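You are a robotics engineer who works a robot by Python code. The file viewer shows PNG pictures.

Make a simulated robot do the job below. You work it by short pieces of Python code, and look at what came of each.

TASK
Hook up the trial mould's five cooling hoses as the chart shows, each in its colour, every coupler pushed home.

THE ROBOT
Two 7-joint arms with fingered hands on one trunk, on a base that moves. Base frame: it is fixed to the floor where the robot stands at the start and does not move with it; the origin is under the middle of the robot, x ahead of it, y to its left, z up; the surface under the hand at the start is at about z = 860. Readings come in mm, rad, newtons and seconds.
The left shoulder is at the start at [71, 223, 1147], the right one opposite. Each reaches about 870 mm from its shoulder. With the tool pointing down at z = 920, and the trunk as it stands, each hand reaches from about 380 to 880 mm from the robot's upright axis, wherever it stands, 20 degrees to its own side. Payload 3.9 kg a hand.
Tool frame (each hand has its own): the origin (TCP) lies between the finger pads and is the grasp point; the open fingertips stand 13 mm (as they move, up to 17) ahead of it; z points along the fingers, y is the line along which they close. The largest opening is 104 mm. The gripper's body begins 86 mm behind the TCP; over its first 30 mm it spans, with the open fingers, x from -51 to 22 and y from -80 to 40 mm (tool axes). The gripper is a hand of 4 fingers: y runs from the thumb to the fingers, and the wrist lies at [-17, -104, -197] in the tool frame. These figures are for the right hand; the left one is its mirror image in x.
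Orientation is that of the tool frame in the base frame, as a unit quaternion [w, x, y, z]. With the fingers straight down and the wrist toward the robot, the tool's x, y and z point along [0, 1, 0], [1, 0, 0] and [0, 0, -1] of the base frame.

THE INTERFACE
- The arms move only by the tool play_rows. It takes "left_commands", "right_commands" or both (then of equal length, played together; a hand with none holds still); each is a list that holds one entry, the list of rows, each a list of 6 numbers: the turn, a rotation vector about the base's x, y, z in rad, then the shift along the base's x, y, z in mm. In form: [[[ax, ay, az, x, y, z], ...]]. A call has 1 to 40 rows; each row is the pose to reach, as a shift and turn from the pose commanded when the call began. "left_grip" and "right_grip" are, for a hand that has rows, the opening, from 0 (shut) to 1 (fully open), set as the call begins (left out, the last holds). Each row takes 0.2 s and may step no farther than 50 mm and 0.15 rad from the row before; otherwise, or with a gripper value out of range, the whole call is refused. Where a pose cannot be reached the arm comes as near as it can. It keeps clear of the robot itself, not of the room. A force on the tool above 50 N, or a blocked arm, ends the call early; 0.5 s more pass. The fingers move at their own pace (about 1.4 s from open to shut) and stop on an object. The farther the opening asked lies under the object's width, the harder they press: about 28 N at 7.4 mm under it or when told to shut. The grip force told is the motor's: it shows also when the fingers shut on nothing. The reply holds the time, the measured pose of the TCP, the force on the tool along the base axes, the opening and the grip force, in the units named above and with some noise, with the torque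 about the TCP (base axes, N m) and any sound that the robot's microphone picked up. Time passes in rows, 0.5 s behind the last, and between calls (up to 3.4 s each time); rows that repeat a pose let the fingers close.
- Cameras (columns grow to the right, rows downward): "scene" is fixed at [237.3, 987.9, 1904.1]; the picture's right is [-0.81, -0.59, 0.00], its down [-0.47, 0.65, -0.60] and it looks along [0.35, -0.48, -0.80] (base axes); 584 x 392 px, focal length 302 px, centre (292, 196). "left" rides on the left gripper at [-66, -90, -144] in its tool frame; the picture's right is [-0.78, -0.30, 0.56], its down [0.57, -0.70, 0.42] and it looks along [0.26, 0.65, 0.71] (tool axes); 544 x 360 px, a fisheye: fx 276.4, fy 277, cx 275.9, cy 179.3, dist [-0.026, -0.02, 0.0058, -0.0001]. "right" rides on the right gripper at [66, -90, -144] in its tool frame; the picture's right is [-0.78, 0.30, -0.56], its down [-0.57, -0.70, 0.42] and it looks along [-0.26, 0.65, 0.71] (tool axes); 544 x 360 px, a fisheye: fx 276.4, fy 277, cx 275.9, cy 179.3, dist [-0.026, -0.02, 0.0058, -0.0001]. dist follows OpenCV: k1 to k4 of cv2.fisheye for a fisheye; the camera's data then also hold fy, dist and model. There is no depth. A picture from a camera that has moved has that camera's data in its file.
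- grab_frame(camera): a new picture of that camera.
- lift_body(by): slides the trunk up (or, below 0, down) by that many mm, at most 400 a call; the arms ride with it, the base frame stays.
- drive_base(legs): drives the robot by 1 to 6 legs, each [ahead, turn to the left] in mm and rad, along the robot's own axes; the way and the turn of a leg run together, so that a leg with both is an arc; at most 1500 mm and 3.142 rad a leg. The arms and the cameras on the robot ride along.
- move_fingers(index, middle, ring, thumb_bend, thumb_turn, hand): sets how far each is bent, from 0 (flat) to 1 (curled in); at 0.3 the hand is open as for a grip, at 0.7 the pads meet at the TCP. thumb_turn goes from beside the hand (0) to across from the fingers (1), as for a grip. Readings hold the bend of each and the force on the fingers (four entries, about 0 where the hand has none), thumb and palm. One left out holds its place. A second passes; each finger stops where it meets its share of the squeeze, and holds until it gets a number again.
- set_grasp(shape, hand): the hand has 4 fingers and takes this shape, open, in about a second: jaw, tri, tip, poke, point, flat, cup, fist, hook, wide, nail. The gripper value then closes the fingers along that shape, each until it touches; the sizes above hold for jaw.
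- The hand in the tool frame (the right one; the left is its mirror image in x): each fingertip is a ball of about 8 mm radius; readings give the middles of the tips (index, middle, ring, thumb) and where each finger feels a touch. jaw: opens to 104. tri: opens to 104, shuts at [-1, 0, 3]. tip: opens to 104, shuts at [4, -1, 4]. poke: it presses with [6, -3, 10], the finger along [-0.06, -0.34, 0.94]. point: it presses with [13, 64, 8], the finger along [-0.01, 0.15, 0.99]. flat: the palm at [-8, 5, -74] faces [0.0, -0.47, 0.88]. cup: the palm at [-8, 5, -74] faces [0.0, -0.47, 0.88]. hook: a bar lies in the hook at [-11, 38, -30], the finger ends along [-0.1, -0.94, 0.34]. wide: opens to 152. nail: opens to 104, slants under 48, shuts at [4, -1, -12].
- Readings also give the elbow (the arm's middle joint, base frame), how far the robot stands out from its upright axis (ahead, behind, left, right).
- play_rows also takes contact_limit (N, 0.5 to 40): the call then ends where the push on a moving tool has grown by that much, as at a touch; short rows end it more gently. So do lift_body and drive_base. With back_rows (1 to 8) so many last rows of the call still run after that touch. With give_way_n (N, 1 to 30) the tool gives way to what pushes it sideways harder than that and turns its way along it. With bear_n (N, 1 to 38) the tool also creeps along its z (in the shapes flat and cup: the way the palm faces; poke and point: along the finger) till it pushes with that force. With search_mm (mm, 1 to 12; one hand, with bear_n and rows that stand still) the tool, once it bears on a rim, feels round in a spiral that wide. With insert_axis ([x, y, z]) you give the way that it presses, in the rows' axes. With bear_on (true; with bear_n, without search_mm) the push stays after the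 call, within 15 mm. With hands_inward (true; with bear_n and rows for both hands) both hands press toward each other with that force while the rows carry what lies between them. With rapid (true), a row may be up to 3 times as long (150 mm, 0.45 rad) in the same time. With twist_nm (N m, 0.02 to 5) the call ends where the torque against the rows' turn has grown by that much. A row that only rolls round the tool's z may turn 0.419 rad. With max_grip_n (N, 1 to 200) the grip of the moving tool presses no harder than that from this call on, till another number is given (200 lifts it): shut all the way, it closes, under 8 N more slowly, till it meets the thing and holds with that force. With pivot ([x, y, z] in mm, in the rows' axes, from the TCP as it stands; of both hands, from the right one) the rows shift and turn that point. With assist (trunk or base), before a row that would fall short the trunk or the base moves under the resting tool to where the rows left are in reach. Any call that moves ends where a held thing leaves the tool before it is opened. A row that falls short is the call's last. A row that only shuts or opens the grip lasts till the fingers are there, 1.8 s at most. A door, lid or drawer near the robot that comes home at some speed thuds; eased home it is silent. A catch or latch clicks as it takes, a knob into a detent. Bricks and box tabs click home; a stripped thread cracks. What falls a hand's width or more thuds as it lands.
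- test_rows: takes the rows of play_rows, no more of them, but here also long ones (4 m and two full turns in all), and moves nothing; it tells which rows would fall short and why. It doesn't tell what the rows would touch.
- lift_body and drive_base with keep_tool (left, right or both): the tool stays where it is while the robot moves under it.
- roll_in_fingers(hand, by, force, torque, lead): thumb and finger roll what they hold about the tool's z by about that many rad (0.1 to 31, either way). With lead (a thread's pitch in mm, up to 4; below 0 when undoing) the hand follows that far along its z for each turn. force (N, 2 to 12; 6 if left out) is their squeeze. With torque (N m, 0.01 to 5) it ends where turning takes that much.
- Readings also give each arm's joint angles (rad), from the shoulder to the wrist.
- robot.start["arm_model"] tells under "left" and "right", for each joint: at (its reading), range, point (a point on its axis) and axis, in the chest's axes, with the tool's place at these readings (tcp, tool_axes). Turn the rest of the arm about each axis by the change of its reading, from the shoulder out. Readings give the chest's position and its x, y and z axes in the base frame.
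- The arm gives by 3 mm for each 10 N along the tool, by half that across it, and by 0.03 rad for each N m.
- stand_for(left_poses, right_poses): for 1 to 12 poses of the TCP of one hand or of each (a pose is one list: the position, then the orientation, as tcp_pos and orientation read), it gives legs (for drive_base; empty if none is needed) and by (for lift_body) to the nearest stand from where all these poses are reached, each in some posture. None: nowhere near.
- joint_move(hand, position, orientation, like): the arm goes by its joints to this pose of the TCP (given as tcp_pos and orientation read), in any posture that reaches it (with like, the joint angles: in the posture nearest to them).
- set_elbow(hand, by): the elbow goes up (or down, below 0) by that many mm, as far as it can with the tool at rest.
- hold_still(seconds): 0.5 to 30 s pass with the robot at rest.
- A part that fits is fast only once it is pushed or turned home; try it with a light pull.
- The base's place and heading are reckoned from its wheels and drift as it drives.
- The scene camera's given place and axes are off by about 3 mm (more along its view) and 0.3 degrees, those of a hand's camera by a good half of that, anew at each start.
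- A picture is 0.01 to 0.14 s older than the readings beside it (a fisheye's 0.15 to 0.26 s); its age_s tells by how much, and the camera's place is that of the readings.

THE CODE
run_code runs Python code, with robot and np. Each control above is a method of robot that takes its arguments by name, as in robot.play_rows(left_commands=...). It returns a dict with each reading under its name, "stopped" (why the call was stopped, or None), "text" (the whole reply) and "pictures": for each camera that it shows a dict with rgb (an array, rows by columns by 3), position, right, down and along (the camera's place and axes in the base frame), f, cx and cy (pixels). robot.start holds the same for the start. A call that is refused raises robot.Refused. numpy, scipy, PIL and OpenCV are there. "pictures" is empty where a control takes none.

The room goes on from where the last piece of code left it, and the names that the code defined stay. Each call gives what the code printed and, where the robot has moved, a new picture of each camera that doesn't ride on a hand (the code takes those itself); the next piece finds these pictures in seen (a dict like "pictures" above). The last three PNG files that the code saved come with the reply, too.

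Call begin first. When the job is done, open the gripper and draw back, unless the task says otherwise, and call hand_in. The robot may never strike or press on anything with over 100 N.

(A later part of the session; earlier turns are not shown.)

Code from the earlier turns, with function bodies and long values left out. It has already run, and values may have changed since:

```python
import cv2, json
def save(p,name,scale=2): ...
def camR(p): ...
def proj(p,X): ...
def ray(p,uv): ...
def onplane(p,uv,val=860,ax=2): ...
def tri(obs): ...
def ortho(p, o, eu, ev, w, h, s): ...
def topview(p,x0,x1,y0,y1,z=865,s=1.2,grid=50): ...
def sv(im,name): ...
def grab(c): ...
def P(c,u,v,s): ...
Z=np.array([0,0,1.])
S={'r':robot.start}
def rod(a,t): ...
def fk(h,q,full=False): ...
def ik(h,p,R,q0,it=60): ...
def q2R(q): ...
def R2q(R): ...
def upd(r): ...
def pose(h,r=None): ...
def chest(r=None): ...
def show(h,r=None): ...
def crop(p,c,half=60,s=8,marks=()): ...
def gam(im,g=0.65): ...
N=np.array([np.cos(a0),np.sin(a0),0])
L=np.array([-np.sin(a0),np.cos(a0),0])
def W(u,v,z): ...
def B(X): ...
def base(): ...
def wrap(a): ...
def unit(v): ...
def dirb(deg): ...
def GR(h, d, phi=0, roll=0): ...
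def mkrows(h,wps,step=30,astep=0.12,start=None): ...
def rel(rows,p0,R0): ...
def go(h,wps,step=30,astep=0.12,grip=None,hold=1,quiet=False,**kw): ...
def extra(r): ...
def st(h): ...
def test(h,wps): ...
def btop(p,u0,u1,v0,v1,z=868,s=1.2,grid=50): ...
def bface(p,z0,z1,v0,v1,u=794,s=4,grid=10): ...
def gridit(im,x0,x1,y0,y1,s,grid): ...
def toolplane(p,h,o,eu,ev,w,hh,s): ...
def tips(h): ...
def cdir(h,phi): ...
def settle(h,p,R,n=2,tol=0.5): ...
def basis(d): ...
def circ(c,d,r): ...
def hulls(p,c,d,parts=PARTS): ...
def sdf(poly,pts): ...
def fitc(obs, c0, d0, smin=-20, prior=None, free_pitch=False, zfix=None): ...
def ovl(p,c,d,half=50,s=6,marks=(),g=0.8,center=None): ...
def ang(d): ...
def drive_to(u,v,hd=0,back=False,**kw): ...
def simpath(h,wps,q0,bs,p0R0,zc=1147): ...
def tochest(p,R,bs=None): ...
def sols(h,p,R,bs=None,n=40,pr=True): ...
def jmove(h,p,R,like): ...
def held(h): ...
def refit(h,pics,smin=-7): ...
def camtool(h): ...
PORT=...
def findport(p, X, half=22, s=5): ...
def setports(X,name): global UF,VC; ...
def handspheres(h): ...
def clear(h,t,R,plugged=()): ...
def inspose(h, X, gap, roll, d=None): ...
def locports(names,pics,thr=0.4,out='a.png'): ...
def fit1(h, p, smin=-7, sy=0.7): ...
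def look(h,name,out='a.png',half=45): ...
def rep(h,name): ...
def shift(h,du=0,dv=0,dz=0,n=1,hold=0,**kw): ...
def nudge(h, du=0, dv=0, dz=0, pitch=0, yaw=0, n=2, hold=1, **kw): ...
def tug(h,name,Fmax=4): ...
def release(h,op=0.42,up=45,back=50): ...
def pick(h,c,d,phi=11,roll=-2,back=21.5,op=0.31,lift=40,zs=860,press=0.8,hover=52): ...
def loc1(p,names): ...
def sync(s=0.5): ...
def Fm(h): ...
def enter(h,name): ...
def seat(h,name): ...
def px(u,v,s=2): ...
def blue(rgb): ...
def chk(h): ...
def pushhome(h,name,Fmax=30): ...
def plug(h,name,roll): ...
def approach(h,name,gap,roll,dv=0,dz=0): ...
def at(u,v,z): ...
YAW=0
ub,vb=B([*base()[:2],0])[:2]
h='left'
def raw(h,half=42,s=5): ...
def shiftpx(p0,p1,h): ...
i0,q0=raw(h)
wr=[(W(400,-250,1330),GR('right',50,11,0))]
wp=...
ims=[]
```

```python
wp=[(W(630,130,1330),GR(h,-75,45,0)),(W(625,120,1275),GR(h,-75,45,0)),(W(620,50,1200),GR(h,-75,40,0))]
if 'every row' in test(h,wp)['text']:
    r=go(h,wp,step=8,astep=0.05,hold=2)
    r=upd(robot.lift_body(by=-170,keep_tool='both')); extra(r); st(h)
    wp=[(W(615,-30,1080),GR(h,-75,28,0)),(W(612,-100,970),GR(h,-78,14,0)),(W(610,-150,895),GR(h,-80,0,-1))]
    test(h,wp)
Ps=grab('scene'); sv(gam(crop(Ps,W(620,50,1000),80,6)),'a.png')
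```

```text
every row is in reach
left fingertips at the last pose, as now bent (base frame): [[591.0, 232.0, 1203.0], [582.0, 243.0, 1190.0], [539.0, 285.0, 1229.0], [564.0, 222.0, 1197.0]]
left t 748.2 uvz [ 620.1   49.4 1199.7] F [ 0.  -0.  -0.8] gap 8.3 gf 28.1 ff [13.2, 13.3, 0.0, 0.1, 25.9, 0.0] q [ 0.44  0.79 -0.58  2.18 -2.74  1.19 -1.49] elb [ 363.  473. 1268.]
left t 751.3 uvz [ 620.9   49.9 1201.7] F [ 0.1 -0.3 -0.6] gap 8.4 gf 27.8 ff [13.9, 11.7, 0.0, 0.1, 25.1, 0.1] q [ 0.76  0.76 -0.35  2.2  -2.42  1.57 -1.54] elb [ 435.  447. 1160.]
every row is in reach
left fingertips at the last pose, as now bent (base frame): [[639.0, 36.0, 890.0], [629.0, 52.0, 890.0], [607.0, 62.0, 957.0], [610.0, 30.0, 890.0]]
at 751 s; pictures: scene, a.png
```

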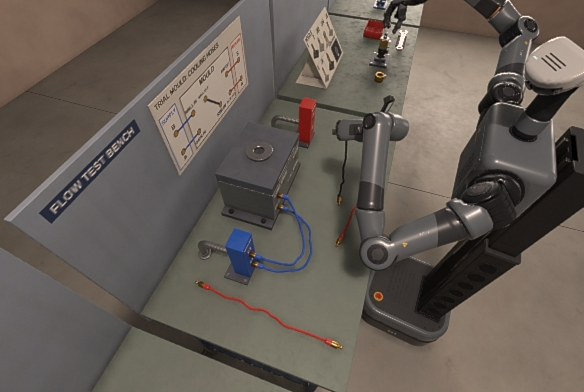

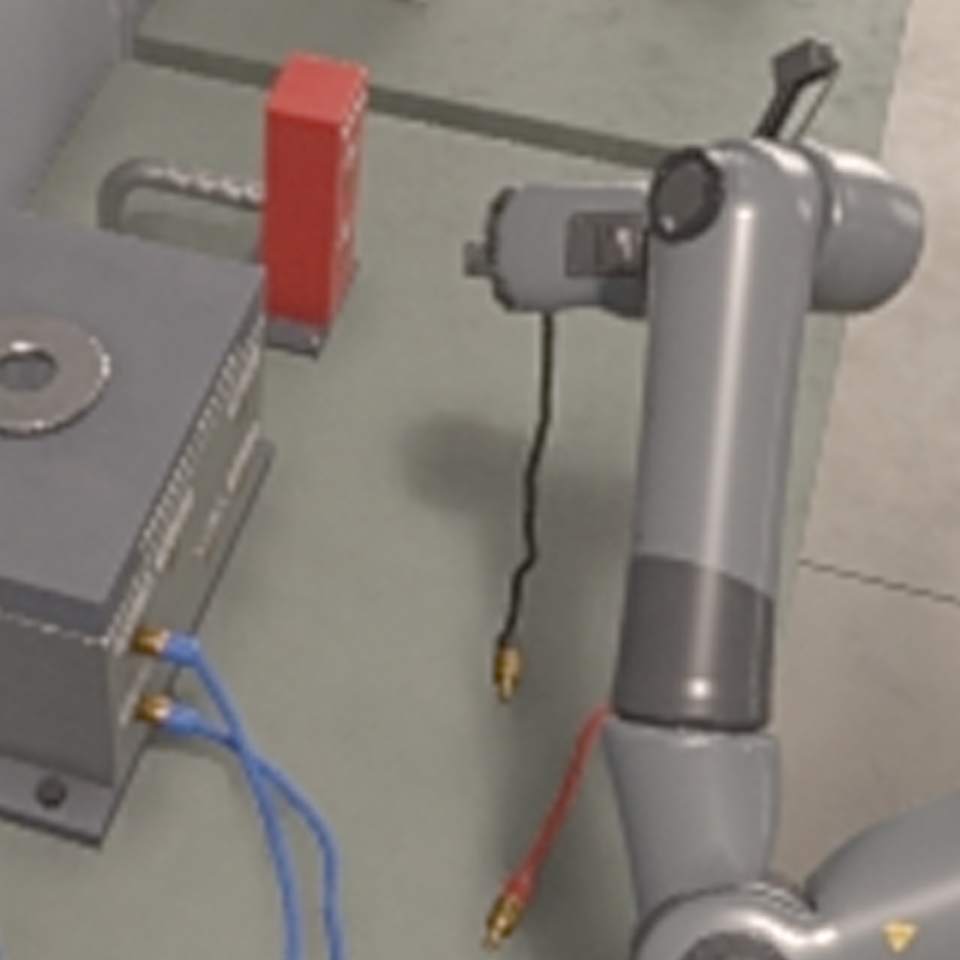

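```python
r=upd(robot.set_elbow(hand='left',by=120)); extra(r); st(h)
if 'every row' in test(h,wp)['text']:
    for w in wp:
        r=go(h,w,step=10,astep=0.05,hold=1)
        if r['stopped'] or r['left_elbow'][2]<1000: break
    else:
        t,R=pose(h); t[2]=871; r=go(h,(t,R),step=3,contact_limit=2,hold=0)
        r=upd(robot.play_rows(left_commands=[[[0]*6]*4],left_grip=0.33))
        r=go(h,[(pose(h)[0]+70*Z,None)],step=10); sync()
pl=grab('left'); Ps=grab('scene'); sv(btop(Ps,380,900,-420,760,868,1.2),'a.png'); save(pl,'b.png')
```

```text
left t 752.6 uvz [ 618.6   50.  1200.6] F [ 0.1  0.5 -1. ] gap 8.4 gf 28.3 ff [13.6, 12.0, 0.0, 0.0, 25.1, 0.0] q [ 1.11  1.13 -0.73  2.19 -2.19  1.3  -1.24] elb [ 441.  494. 1280.]
every row is in reach
left fingertips at the last pose, as now bent (base frame): [[641.0, 37.0, 892.0], [632.0, 53.0, 892.0], [609.0, 63.0, 958.0], [613.0, 31.0, 891.0]]
left t 756.6 uvz [ 617.2  -30.4 1077.9] F [-0.3  0.4 -0.3] gap 8.4 gf 27.8 ff [13.0, 13.4, 0.0, 0.0, 25.3, 0.0] q [ 1.2   0.72 -1.06  1.96 -2.48  1.46 -1.19] elb [ 491.  387. 1237.]
left t 759.9 uvz [ 610.6 -100.2  970.9] F [ 0.8  0.4 -0.2] gap 8.4 gf 19.8 ff [10.0, 8.4, 0.0, 0.1, 17.6, 0.0] q [ 1.25  0.35 -1.25  1.54 -2.54  1.46 -1.29] elb [ 495.  281. 1208.]
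left t 762.6 uvz [ 610.9 -148.6  897.2] F [-0.5  0.1 -0.3] gap 8.5 gf 20.2 ff [9.6, 8.6, 0.1, 0.1, 17.8, 0.1] q [ 1.34 -0.04 -1.4   0.96 -2.47  1.4  -1.44] elb [ 462.  173. 1206.]
!! stopped in row 9 (left hand): the force on the tool changed by as much as was asked; the commanded pose now lies on the row's line, as far along as the tool got err 4.4 0.1 left rows 0
left t 764.8 uvz [ 610.2 -148.   875.3] F [ 0.5 -0.1  0.5] gap 8.5 gf 22.6 ff [12.0, 8.2, 0.1, 0.0, 20.6, 0.0] q [ 1.32 -0.08 -1.42  0.91 -2.49  1.36 -1.44] elb [ 456.  163. 1201.]
  >> stopped in row 9 (left hand): the force on the tool changed by as much as was asked; the commanded pose now lies on the row's line, as far along as the tool got
left t 768.5 uvz [ 610. -148.  946.] F [-0.3 -0.  -0.3] gap 33.8 gf 0.2 ff [0.0, 0.1, 0.0, 0.1, 0.0, 0.0] q [ 1.42  0.02 -1.37  1.07 -2.4   1.48 -1.45] elb [ 473.  178. 1234.]
at 769 s; pictures: scene, a.png, b.png
```

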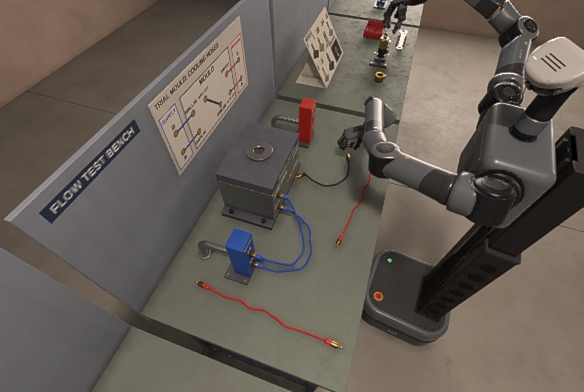

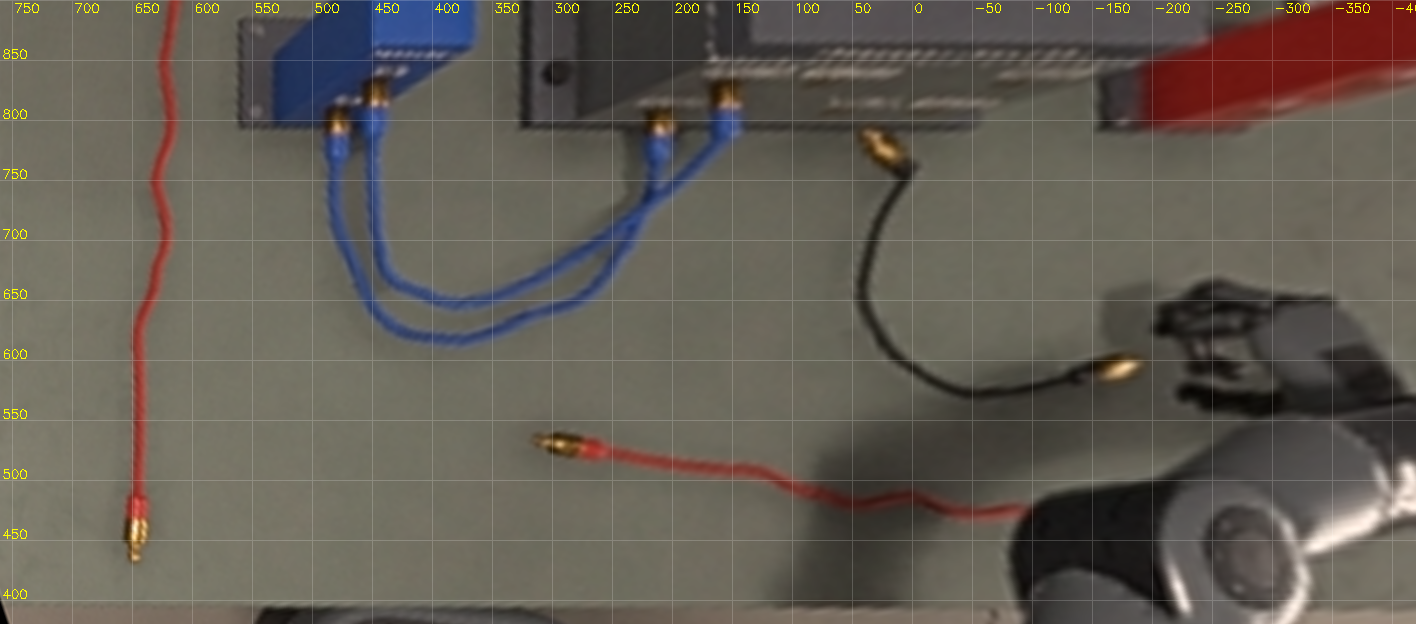

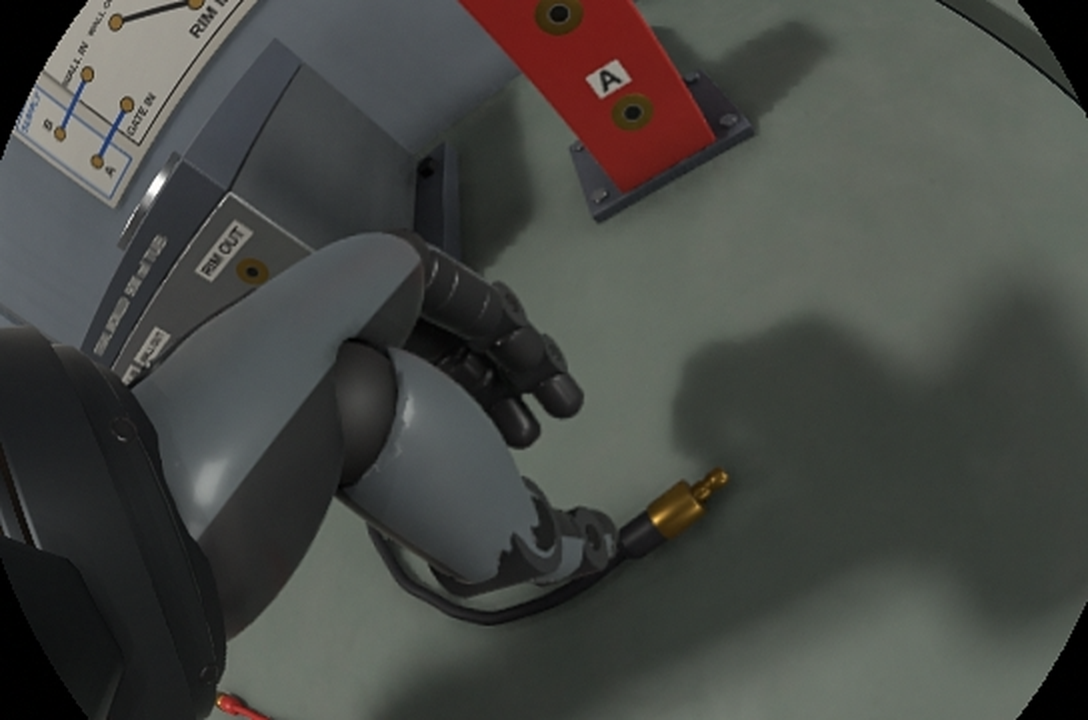

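```python
r=go(h,[(W(640,-20,990),GR(h,-90,0,0))],step=20)
r=upd(robot.set_grasp(shape='poke',hand=h)); tip=np.array(r[h+'_fingertips'][0]); R=GR(h,-90,0,0)
r=go(h,[(W(640,110,990),None)],step=20); sync()
pl=grab(h); sv(btop(pl,540,820,-200,150,866,3,20),'a.png')
o,im=loc1(pl,['RI','GO','RO']); sv(im,'b.png')
```

```text
left t 771.0 uvz [640.9 -22.  990.5] F [ 0.3  0.1 -0.4] gap 33.8 gf 0.0 ff [0.1, 0.1, 0.0, 0.0, 0.1, 0.1] q [ 1.38  0.56 -1.35  1.6  -2.32  1.39 -1.61] elb [ 509.  329. 1266.]
left t 774.7 uvz [638.1 108.9 988.6] F [-0.  -0.1  0.3] gap 0.0 gf 0.1 ff [0.1, 0.0, 0.0, 0.1, 0.1, 0.0] q [ 1.31  1.   -1.39  1.93 -2.3   1.26 -1.65] elb [ 473.  447. 1291.]
RI [805.4 105.9 921.5] 0.71
GO [805.2  36.2 921.5] 0.72
RO [804.1  36.1 996.5] 0.77
at 775 s; pictures: scene, a.png, b.png
```

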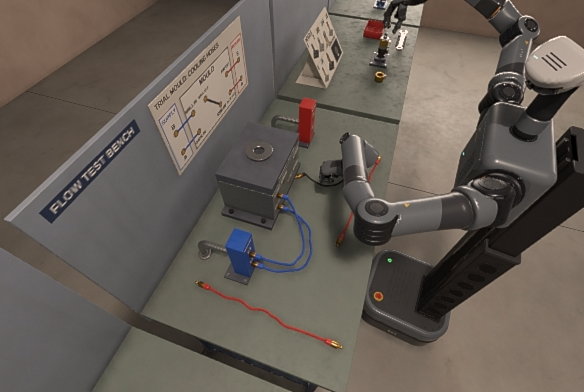

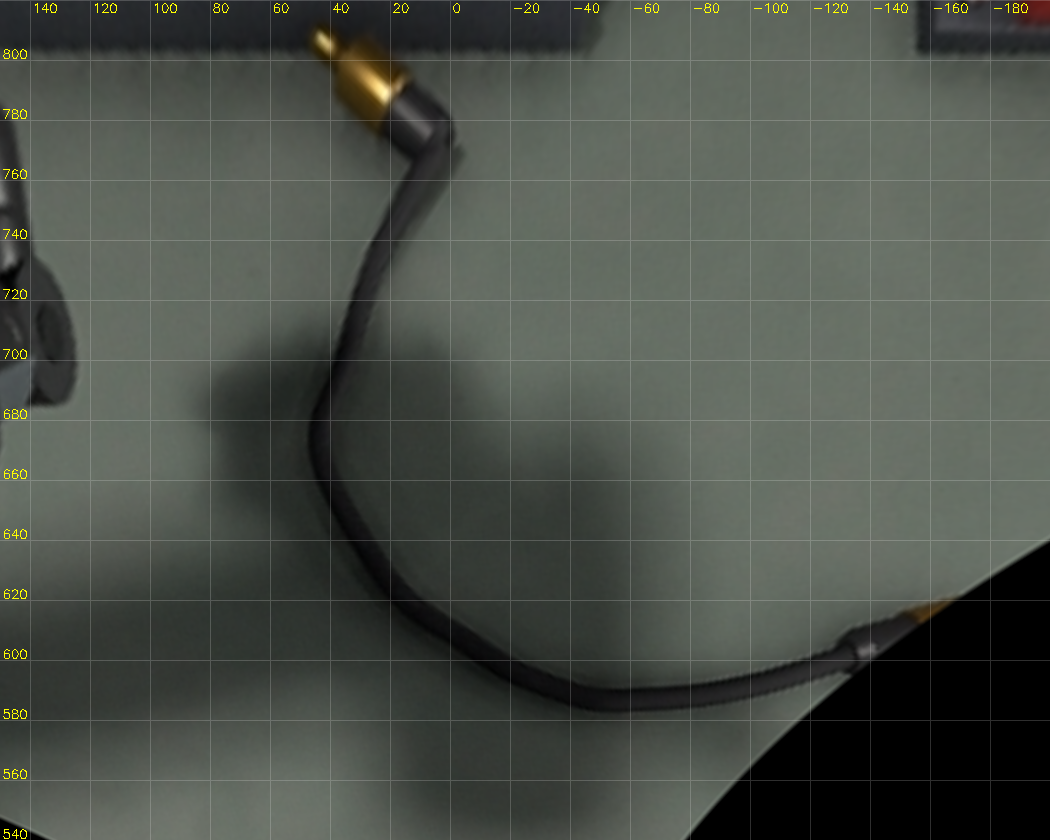

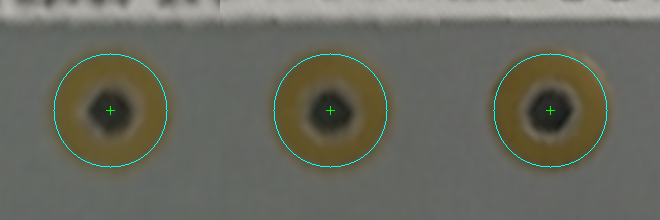

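```python
setports(W(805.3,106,921.5),'RI')
r=go(h,[at(695,10,930),at(695,10,885)],step=10)
r=go(h,[at(695,10,864)],step=2,contact_limit=1.5,hold=0); z0=tips(h)[0][2]; print(z0)
r=go(h,[at(670,50,z0+0.5),at(620,110,z0+0.5),at(585,160,z0+0.5)],step=5,contact_limit=5)
r=go(h,[(pose(h)[0]+6*N-6*L+15*Z,None),(W(620,220,1010),None)],step=12); sync()
pl=grab(h); sv(btop(pl,500,820,-150,260,868,3,20),'a.png'); sv(btop(grab('scene'),380,900,-420,760,868,1.2),'b.png')
```

```text
left t 779.5 uvz [699.   19.7 888.9] F [-0.1 -0.5  0.4] gap 0.0 gf 0.1 ff [0.0, 0.1, 0.0, 0.0, 0.0, 0.0] q [ 1.25  0.55 -1.43  1.38 -2.42  1.14 -1.69] elb [ 500.  340. 1218.]
!! stopped in row 12 (left hand): the force on the tool changed by as much as was asked; the commanded pose now lies on the row's line, as far along as the tool got err 1.8 0.4 left rows 0
left t 782.6 uvz [695.2  17.4 868.1] F [-0.   0.2  0.7] gap 0.0 gf 0.1 ff [1.4, 0.0, 0.1, 0.1, 0.0, 0.1] q [ 1.22  0.52 -1.45  1.34 -2.45  1.1  -1.67] elb [ 497.  333. 1210.]
  >> stopped in row 12 (left hand): the force on the tool changed by as much as was asked; the commanded pose now lies on the row's line, as far along as the tool got
869.3160722320545
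!! stopped in row 4 (left hand): the force on the tool changed by as much as was asked; the commanded pose now lies on the row's line, as far along as the tool got err 178.3 0.7 left rows 0
left t 783.8 uvz [689.8  21.4 872.1] F [0.3 0.4 6. ] gap 0.0 gf 0.0 ff [6.1, 0.0, 0.1, 0.0, 0.0, 0.0] q [ 1.22  0.55 -1.45  1.39 -2.46  1.11 -1.65] elb [ 495.  340. 1212.]
  >> stopped in row 4 (left hand): the force on the tool changed by as much as was asked; the commanded pose now lies on the row's line, as far along as the tool got
left t 789.0 uvz [ 622.   221.5 1005.2] F [-0.6  0.7 -0.3] gap 0.0 gf 0.1 ff [0.1, 0.0, 0.1, 0.0, 0.0, 0.0] q [ 1.28  1.42 -1.41  2.15 -2.23  1.08 -1.77] elb [ 394.  533. 1326.]
at 790 s; pictures: scene, a.png, b.png
```

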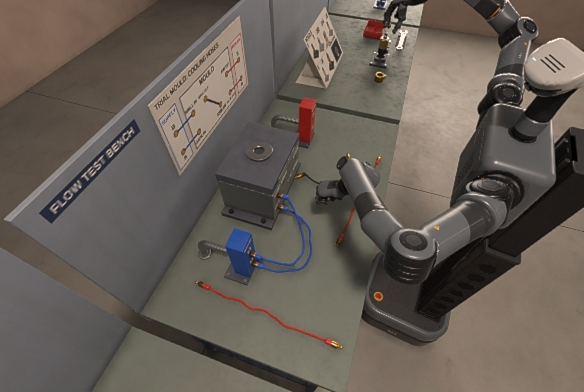

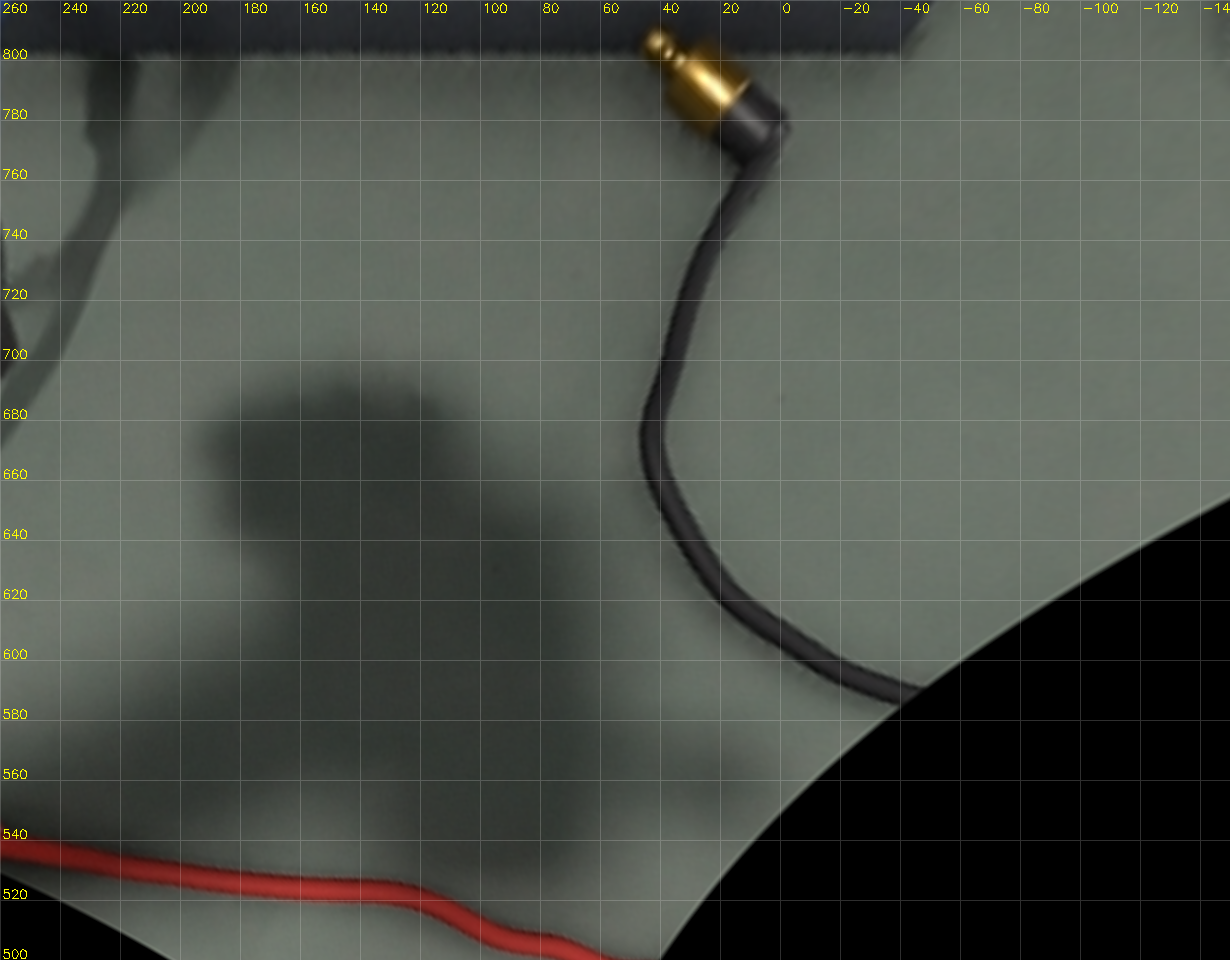

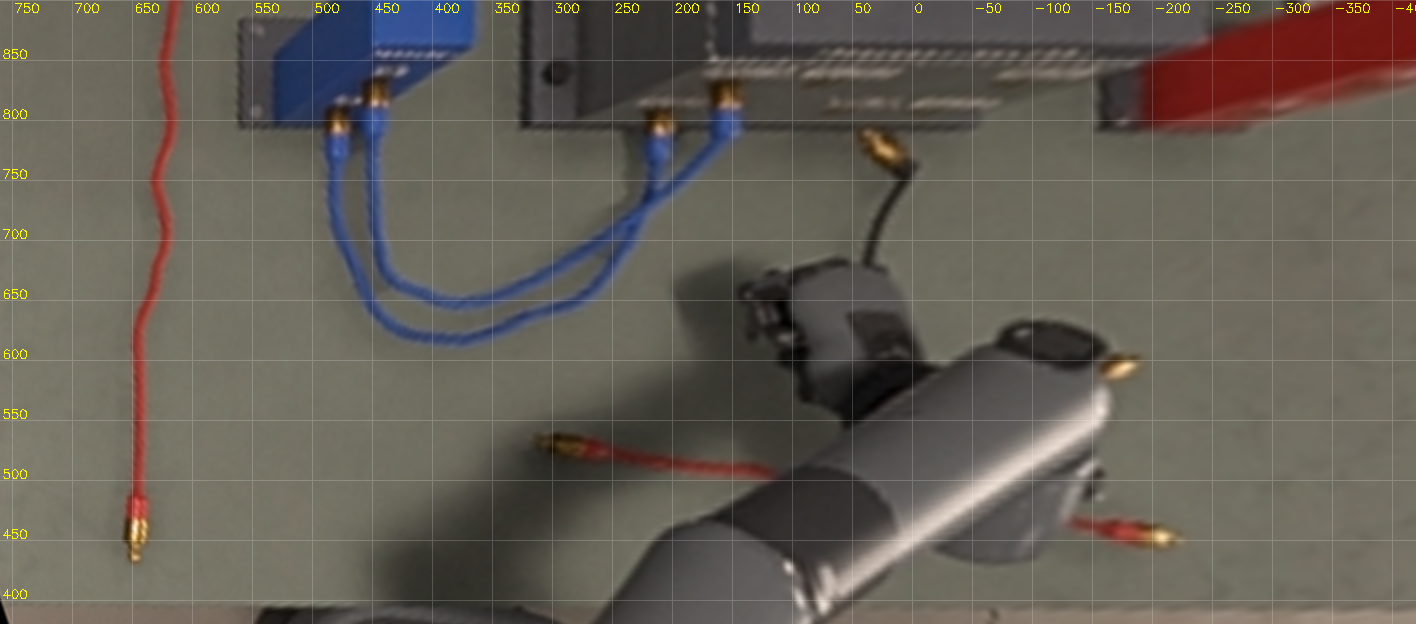

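```python
print(tip,S['r'][h+'_fingertips'][0]); tip=np.array(S['r'][h+'_fingertips'][0])
r=go(h,[at(690,10,960),at(690,10,885)],step=12); sync(); tip=np.array(S['r'][h+'_fingertips'][0]); print(tip)
r=go(h,[at(690,10,864)],step=2,contact_limit=1.2,hold=0); sync(); zt=pose(h)[0][2]; print(tips(h)[0],zt)
def at2(u,v): t=at(u,v,870)[0]; t[2]=zt+1.3; return (t,R)
r=go(h,[at2(670,50),at2(620,110),at2(585,160)],step=4,contact_limit=6)
r=go(h,[(pose(h)[0]+6*N-6*L+15*Z,None),(W(620,220,1010),None)],step=12); sync()
pl=grab(h); sv(btop(pl,500,820,-150,260,868,3,20),'a.png'); sv(btop(grab('scene'),380,900,-420,760,868,1.2),'b.png')
```

```text
[-6.8 -1.5  3. ] [-6.8, 0.1, 3.1]
left t 795.2 uvz [689.1  18.2 889.3] F [-0.4  0.4 -0.6] gap 0.0 gf 0.0 ff [0.1, 0.0, 0.0, 0.0, 0.0, 0.1] q [ 1.27  0.55 -1.46  1.4  -2.41  1.14 -1.65] elb [ 502.  336. 1227.]
[-6.8  0.1  3.1]
!! stopped in row 11 (left hand): the force on the tool changed by as much as was asked; the commanded pose now lies on the row's line, as far along as the tool got err 4.7 0.1 left rows 0
left t 798.5 uvz [689.2  15.9 871.7] F [ 0.4 -0.2 -0.6] gap 0.0 gf 0.1 ff [0.5, 0.1, 0.0, 0.2, 0.0, 0.1] q [ 1.25  0.52 -1.48  1.36 -2.43  1.11 -1.65] elb [ 498.  331. 1217.]
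  >> stopped in row 11 (left hand): the force on the tool changed by as much as was asked; the commanded pose now lies on the row's line, as far along as the tool got
[688.499   8.89  868.608] 871.7
left t 809.7 uvz [583.5 163.7 873.9] F [ 0.6  0.2 -0.2] gap 0.0 gf 0.2 ff [0.0, 0.1, 0.1, 0.1, 0.1, 0.1] q [ 1.17  1.05 -1.6   2.04 -2.6   1.15 -1.42] elb [ 457.  471. 1252.]
left t 813.0 uvz [ 620.1  221.1 1009.3] F [-0.4  0.7  0.8] gap 0.0 gf 0.1 ff [0.0, 0.0, 0.1, 0.0, 0.1, 0.0] q [ 1.36  1.43 -1.49  2.16 -2.22  1.08 -1.74] elb [ 394.  530. 1342.]
at 813 s; pictures: scene, a.png, b.png
```

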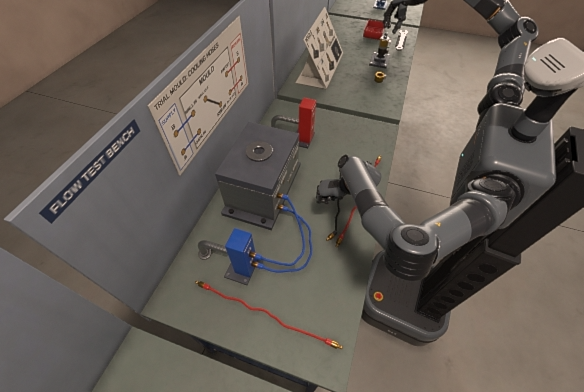

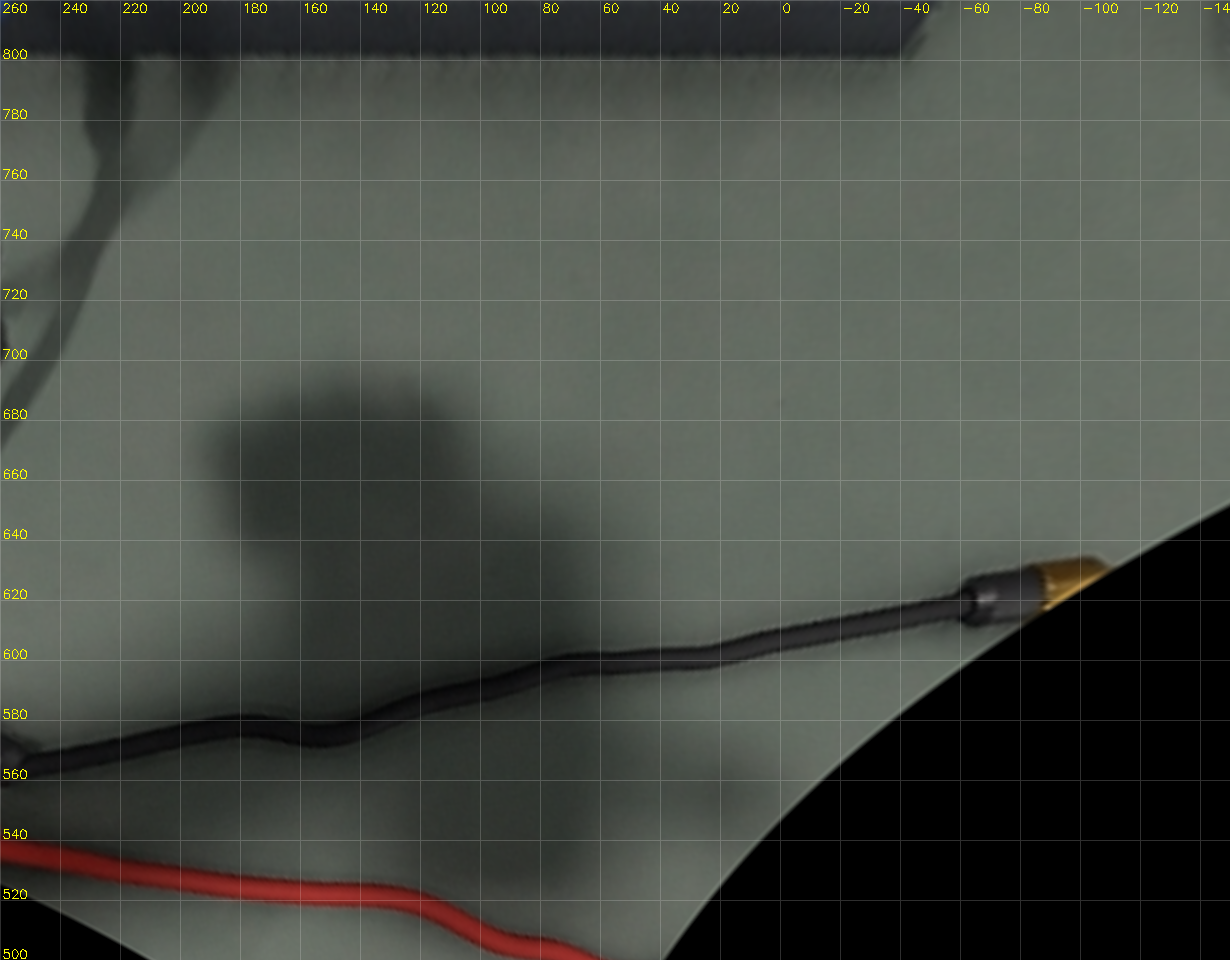

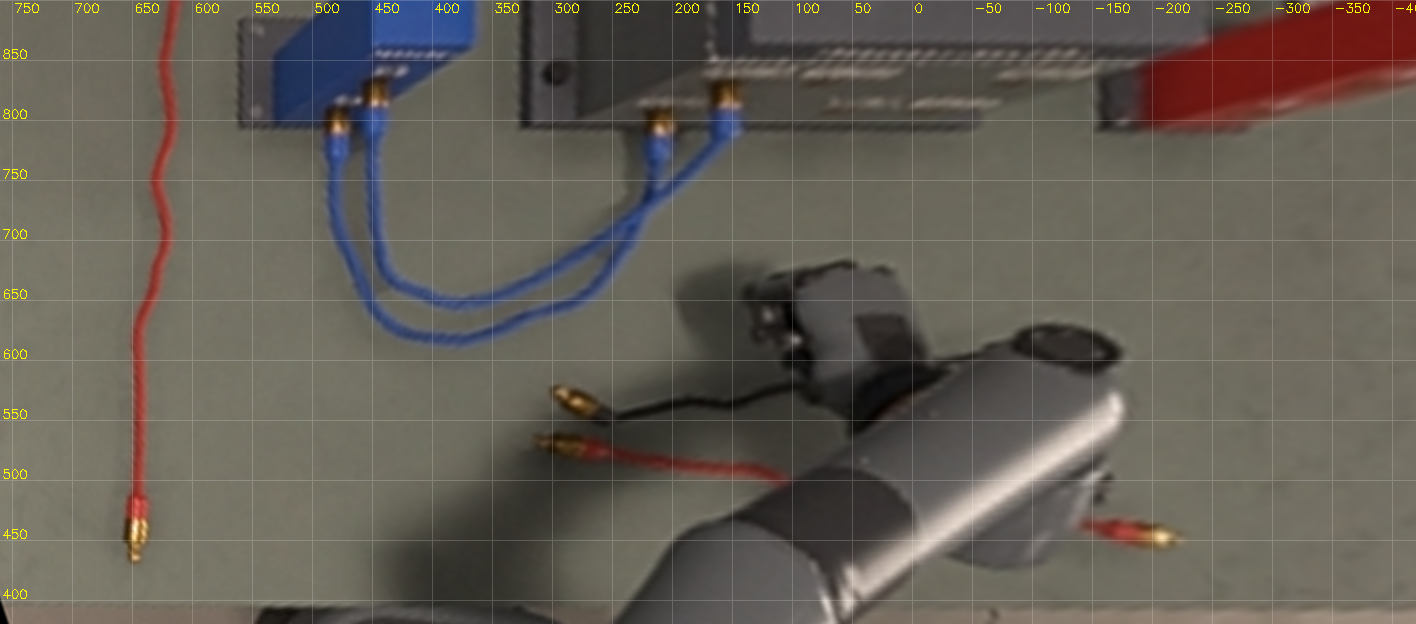

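```python
r=upd(robot.set_grasp(shape='tri',hand=h))
r=upd(robot.drive_base(legs=[[50,0]])); print(B([*base()[:2],0]))
wp=[(W(630,40,1000),GR(h,-80,11,-2)),(W(623,-72,940),GR(h,-80,11,-2))]
if 'every row' in test(h,wp+[(W(623,-80,875),None),(W(690,-150,910),GR(h,-85,11,0)),inspose(h,PORT['RI'],-12,30)])['text']:
    r=go(h,wp,step=20,grip=0.31,hold=2); sync()
    p=grab(h); c,d,e=fitc([p],W(627,-102,870),dirb(-80),-14,zfix=870.5); print(B(c),ang(d),e)
    if e<0.16: ok=pick(h,c,d,phi=12,back=22)
```

```text
[156.711  91.539   0.   ]
every row is in reach
left fingertips at the last pose, as now bent (base frame): [[727.0, 391.0, 892.0], [704.0, 386.0, 890.0], [694.0, 352.0, 973.0], [744.0, 291.0, 952.0]]
left t 820.1 uvz [618.5 -70.6 939.9] F [-0.2 -0.4  0.1] gap 31.1 gf 0.0 ff [0.1, 0.1, 0.1, 0.0, 0.0, 0.0] q [ 1.33  0.41 -1.45  1.7  -2.51  1.47 -1.12] elb [ 554.  284. 1232.]
[626.779 -97.98  870.5  ] (-81.3, 0.0) 0.10201139955908085
fit [626.207 -98.826 870.5  ] (-80.9, 0.0) 0.111
!! stopped in row 7 (left hand): the force on the tool changed by as much as was asked; the commanded pose now lies on the row's line, as far along as the tool got err 4.7 0.2 left rows 0
  >> stopped in row 7 (left hand): the force on the tool changed by as much as was asked; the commanded pose now lies on the row's line, as far along as the tool got
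[[648.2, -81.4, 873.0], [645.3, -62.0, 869.4], [598.3, -80.0, 870.8]] [0.6 1.2 4.5]
left t 829.4 uvz [623.1 -76.  874.9] F [ 0.1 -0.1  2. ] gap 8.4 gf 27.9 ff [15.6, 10.9, 0.0, 0.1, 26.2, 0.0] q [ 1.25  0.34 -1.53  1.57 -2.6   1.35 -1.08] elb [ 542.  274. 1201.]
[[-8.4, 7.9, 6.4], [11.1, 6.8, 2.8], None, [-0.3, -10.5, 3.1]]
held (array([-22.004,  -0.456,   9.179]), array([-0.978, -0.001,  0.209])) 0.107
left t 830.9 uvz [623.5 -76.3 914.1] F [ 0.5 -0.2 -0.4] gap 8.5 gf 27.6 ff [14.6, 10.7, 0.1, 0.1, 24.9, 0.0] q [ 1.31  0.38 -1.49  1.65 -2.54  1.4  -1.1 ] elb [ 553.  281. 1223.]
[[-7.6, 7.0, 6.1], [10.8, 7.7, 3.1], None, [0.1, -10.0, 3.8]]
held (array([-20.347,  -1.889,   9.621]), array([-0.977, -0.014,  0.215])) 0.121 world [625.384 -98.161 908.852] (-81.5, -0.5)
at 831 s; pictures: scene, a.png
```

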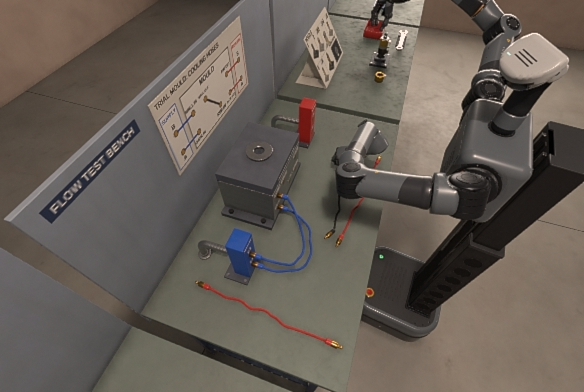

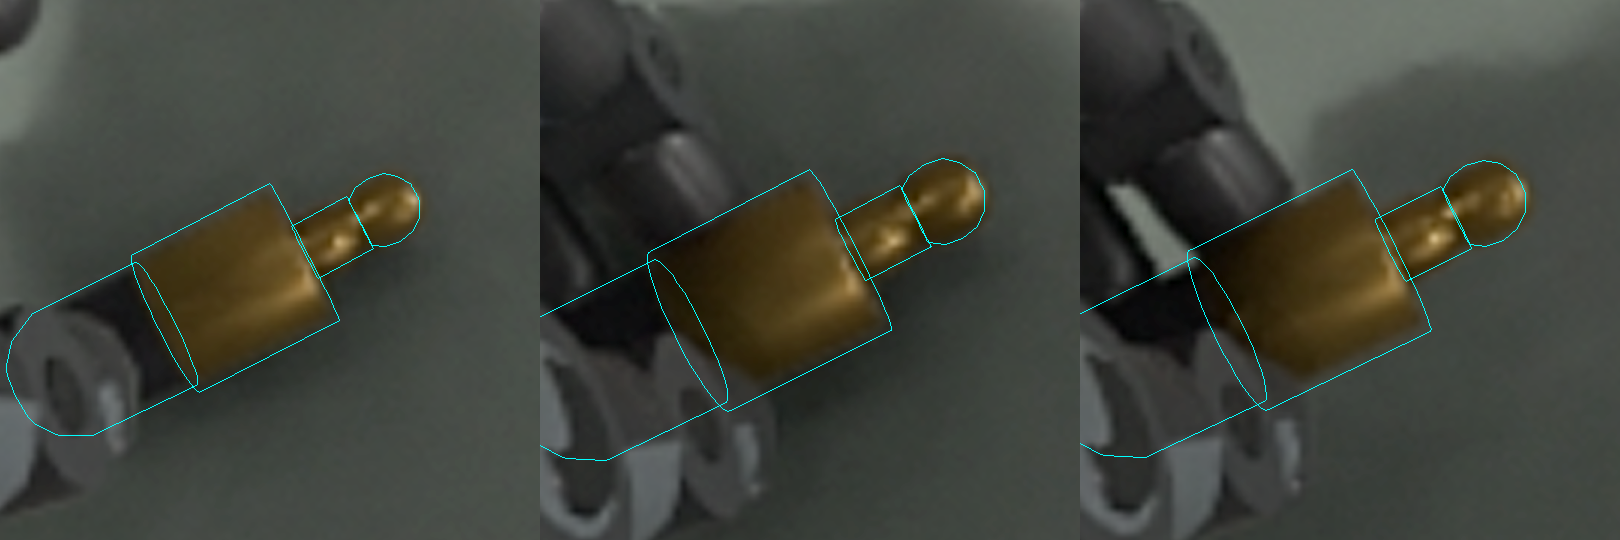

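```python
for ro in [20,25,30,35,40]: print(ro,clear(h,*inspose(h,PORT['RI'],-1,ro),plugged=['GI','WI']))
t,R=inspose(h,PORT['RI'],90,30,dirb(YAW))
r=go(h,[(W(690,-140,915),GR(h,-82,12,0)),(W(690,-20,930),GR(h,-50,12,10)),(t,R)],step=12,astep=0.07,hold=2); sync(); print(S['r'].get(h+'_touch'))
p=grab(h); o,im=loc1(p,['RI','GO']); new,c,d=fit1(h,p); sv(np.hstack([ovl(p,c,d,45,6),cv2.resize(im,(1080,540))]),'b.png'); save(p,'c.png'); sv(btop(grab('scene'),380,900,-420,760,868,1.2),'a.png')
```

```text
20 {'cam': (4, 'mould'), 'boom': (11, 'mould'), 'flange': (23, 'mould'), 'wrist': (25, 'mould'), 'index': (3, 'mould'), 'mid': (21, 'mould'), 'thumb': (10, 'mould')}
25 {'cam': (8, 'mould'), 'boom': (13, 'mould'), 'flange': (23, 'mould'), 'wrist': (26, 'mould'), 'index': (3, 'mould'), 'mid': (21, 'mould'), 'thumb': (10, 'mould')}
30 {'cam': (10, 'mould'), 'boom': (13, 'mould'), 'flange': (23, 'mould'), 'wrist': (26, 'mould'), 'index': (3, 'mould'), 'mid': (21, 'mould'), 'thumb': (10, 'mould')}
35 {'cam': (11, 'mould'), 'boom': (12, 'mould'), 'flange': (23, 'mould'), 'wrist': (25, 'mould'), 'index': (3, 'mould'), 'mid': (21, 'mould'), 'thumb': (10, 'mould')}
40 {'cam': (9, 'mould'), 'boom': (10, 'mould'), 'flange': (23, 'mould'), 'wrist': (23, 'mould'), 'index': (3, 'mould'), 'mid': (21, 'mould'), 'thumb': (10, 'mould')}
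left t 838.3 uvz [694.2 109.9 926.4] F [-0.2  0.  -0.8] gap 6.9 gf 28.1 ff [15.4, 12.0, 0.0, 0.1, 26.5, 0.0] q [ 0.97  0.81 -1.08  1.65 -2.12  1.55 -0.35] elb [ 510.  427. 1187.]
[[-7.7, 7.5, 6.1], [11.1, 5.8, 2.8], None, [0.1, -10.6, 4.7]]
RI [806.  107.8 921.5] 0.73
GO [805.9  37.9 921.5] 0.71
held (array([-21.185,  -1.583,   9.768]), array([-0.979, -0.003,  0.205])) 0.108 world [717.081 106.255 922.663] (0.4, -0.2)
at 839 s; pictures: scene, b.png, c.png, a.png
```

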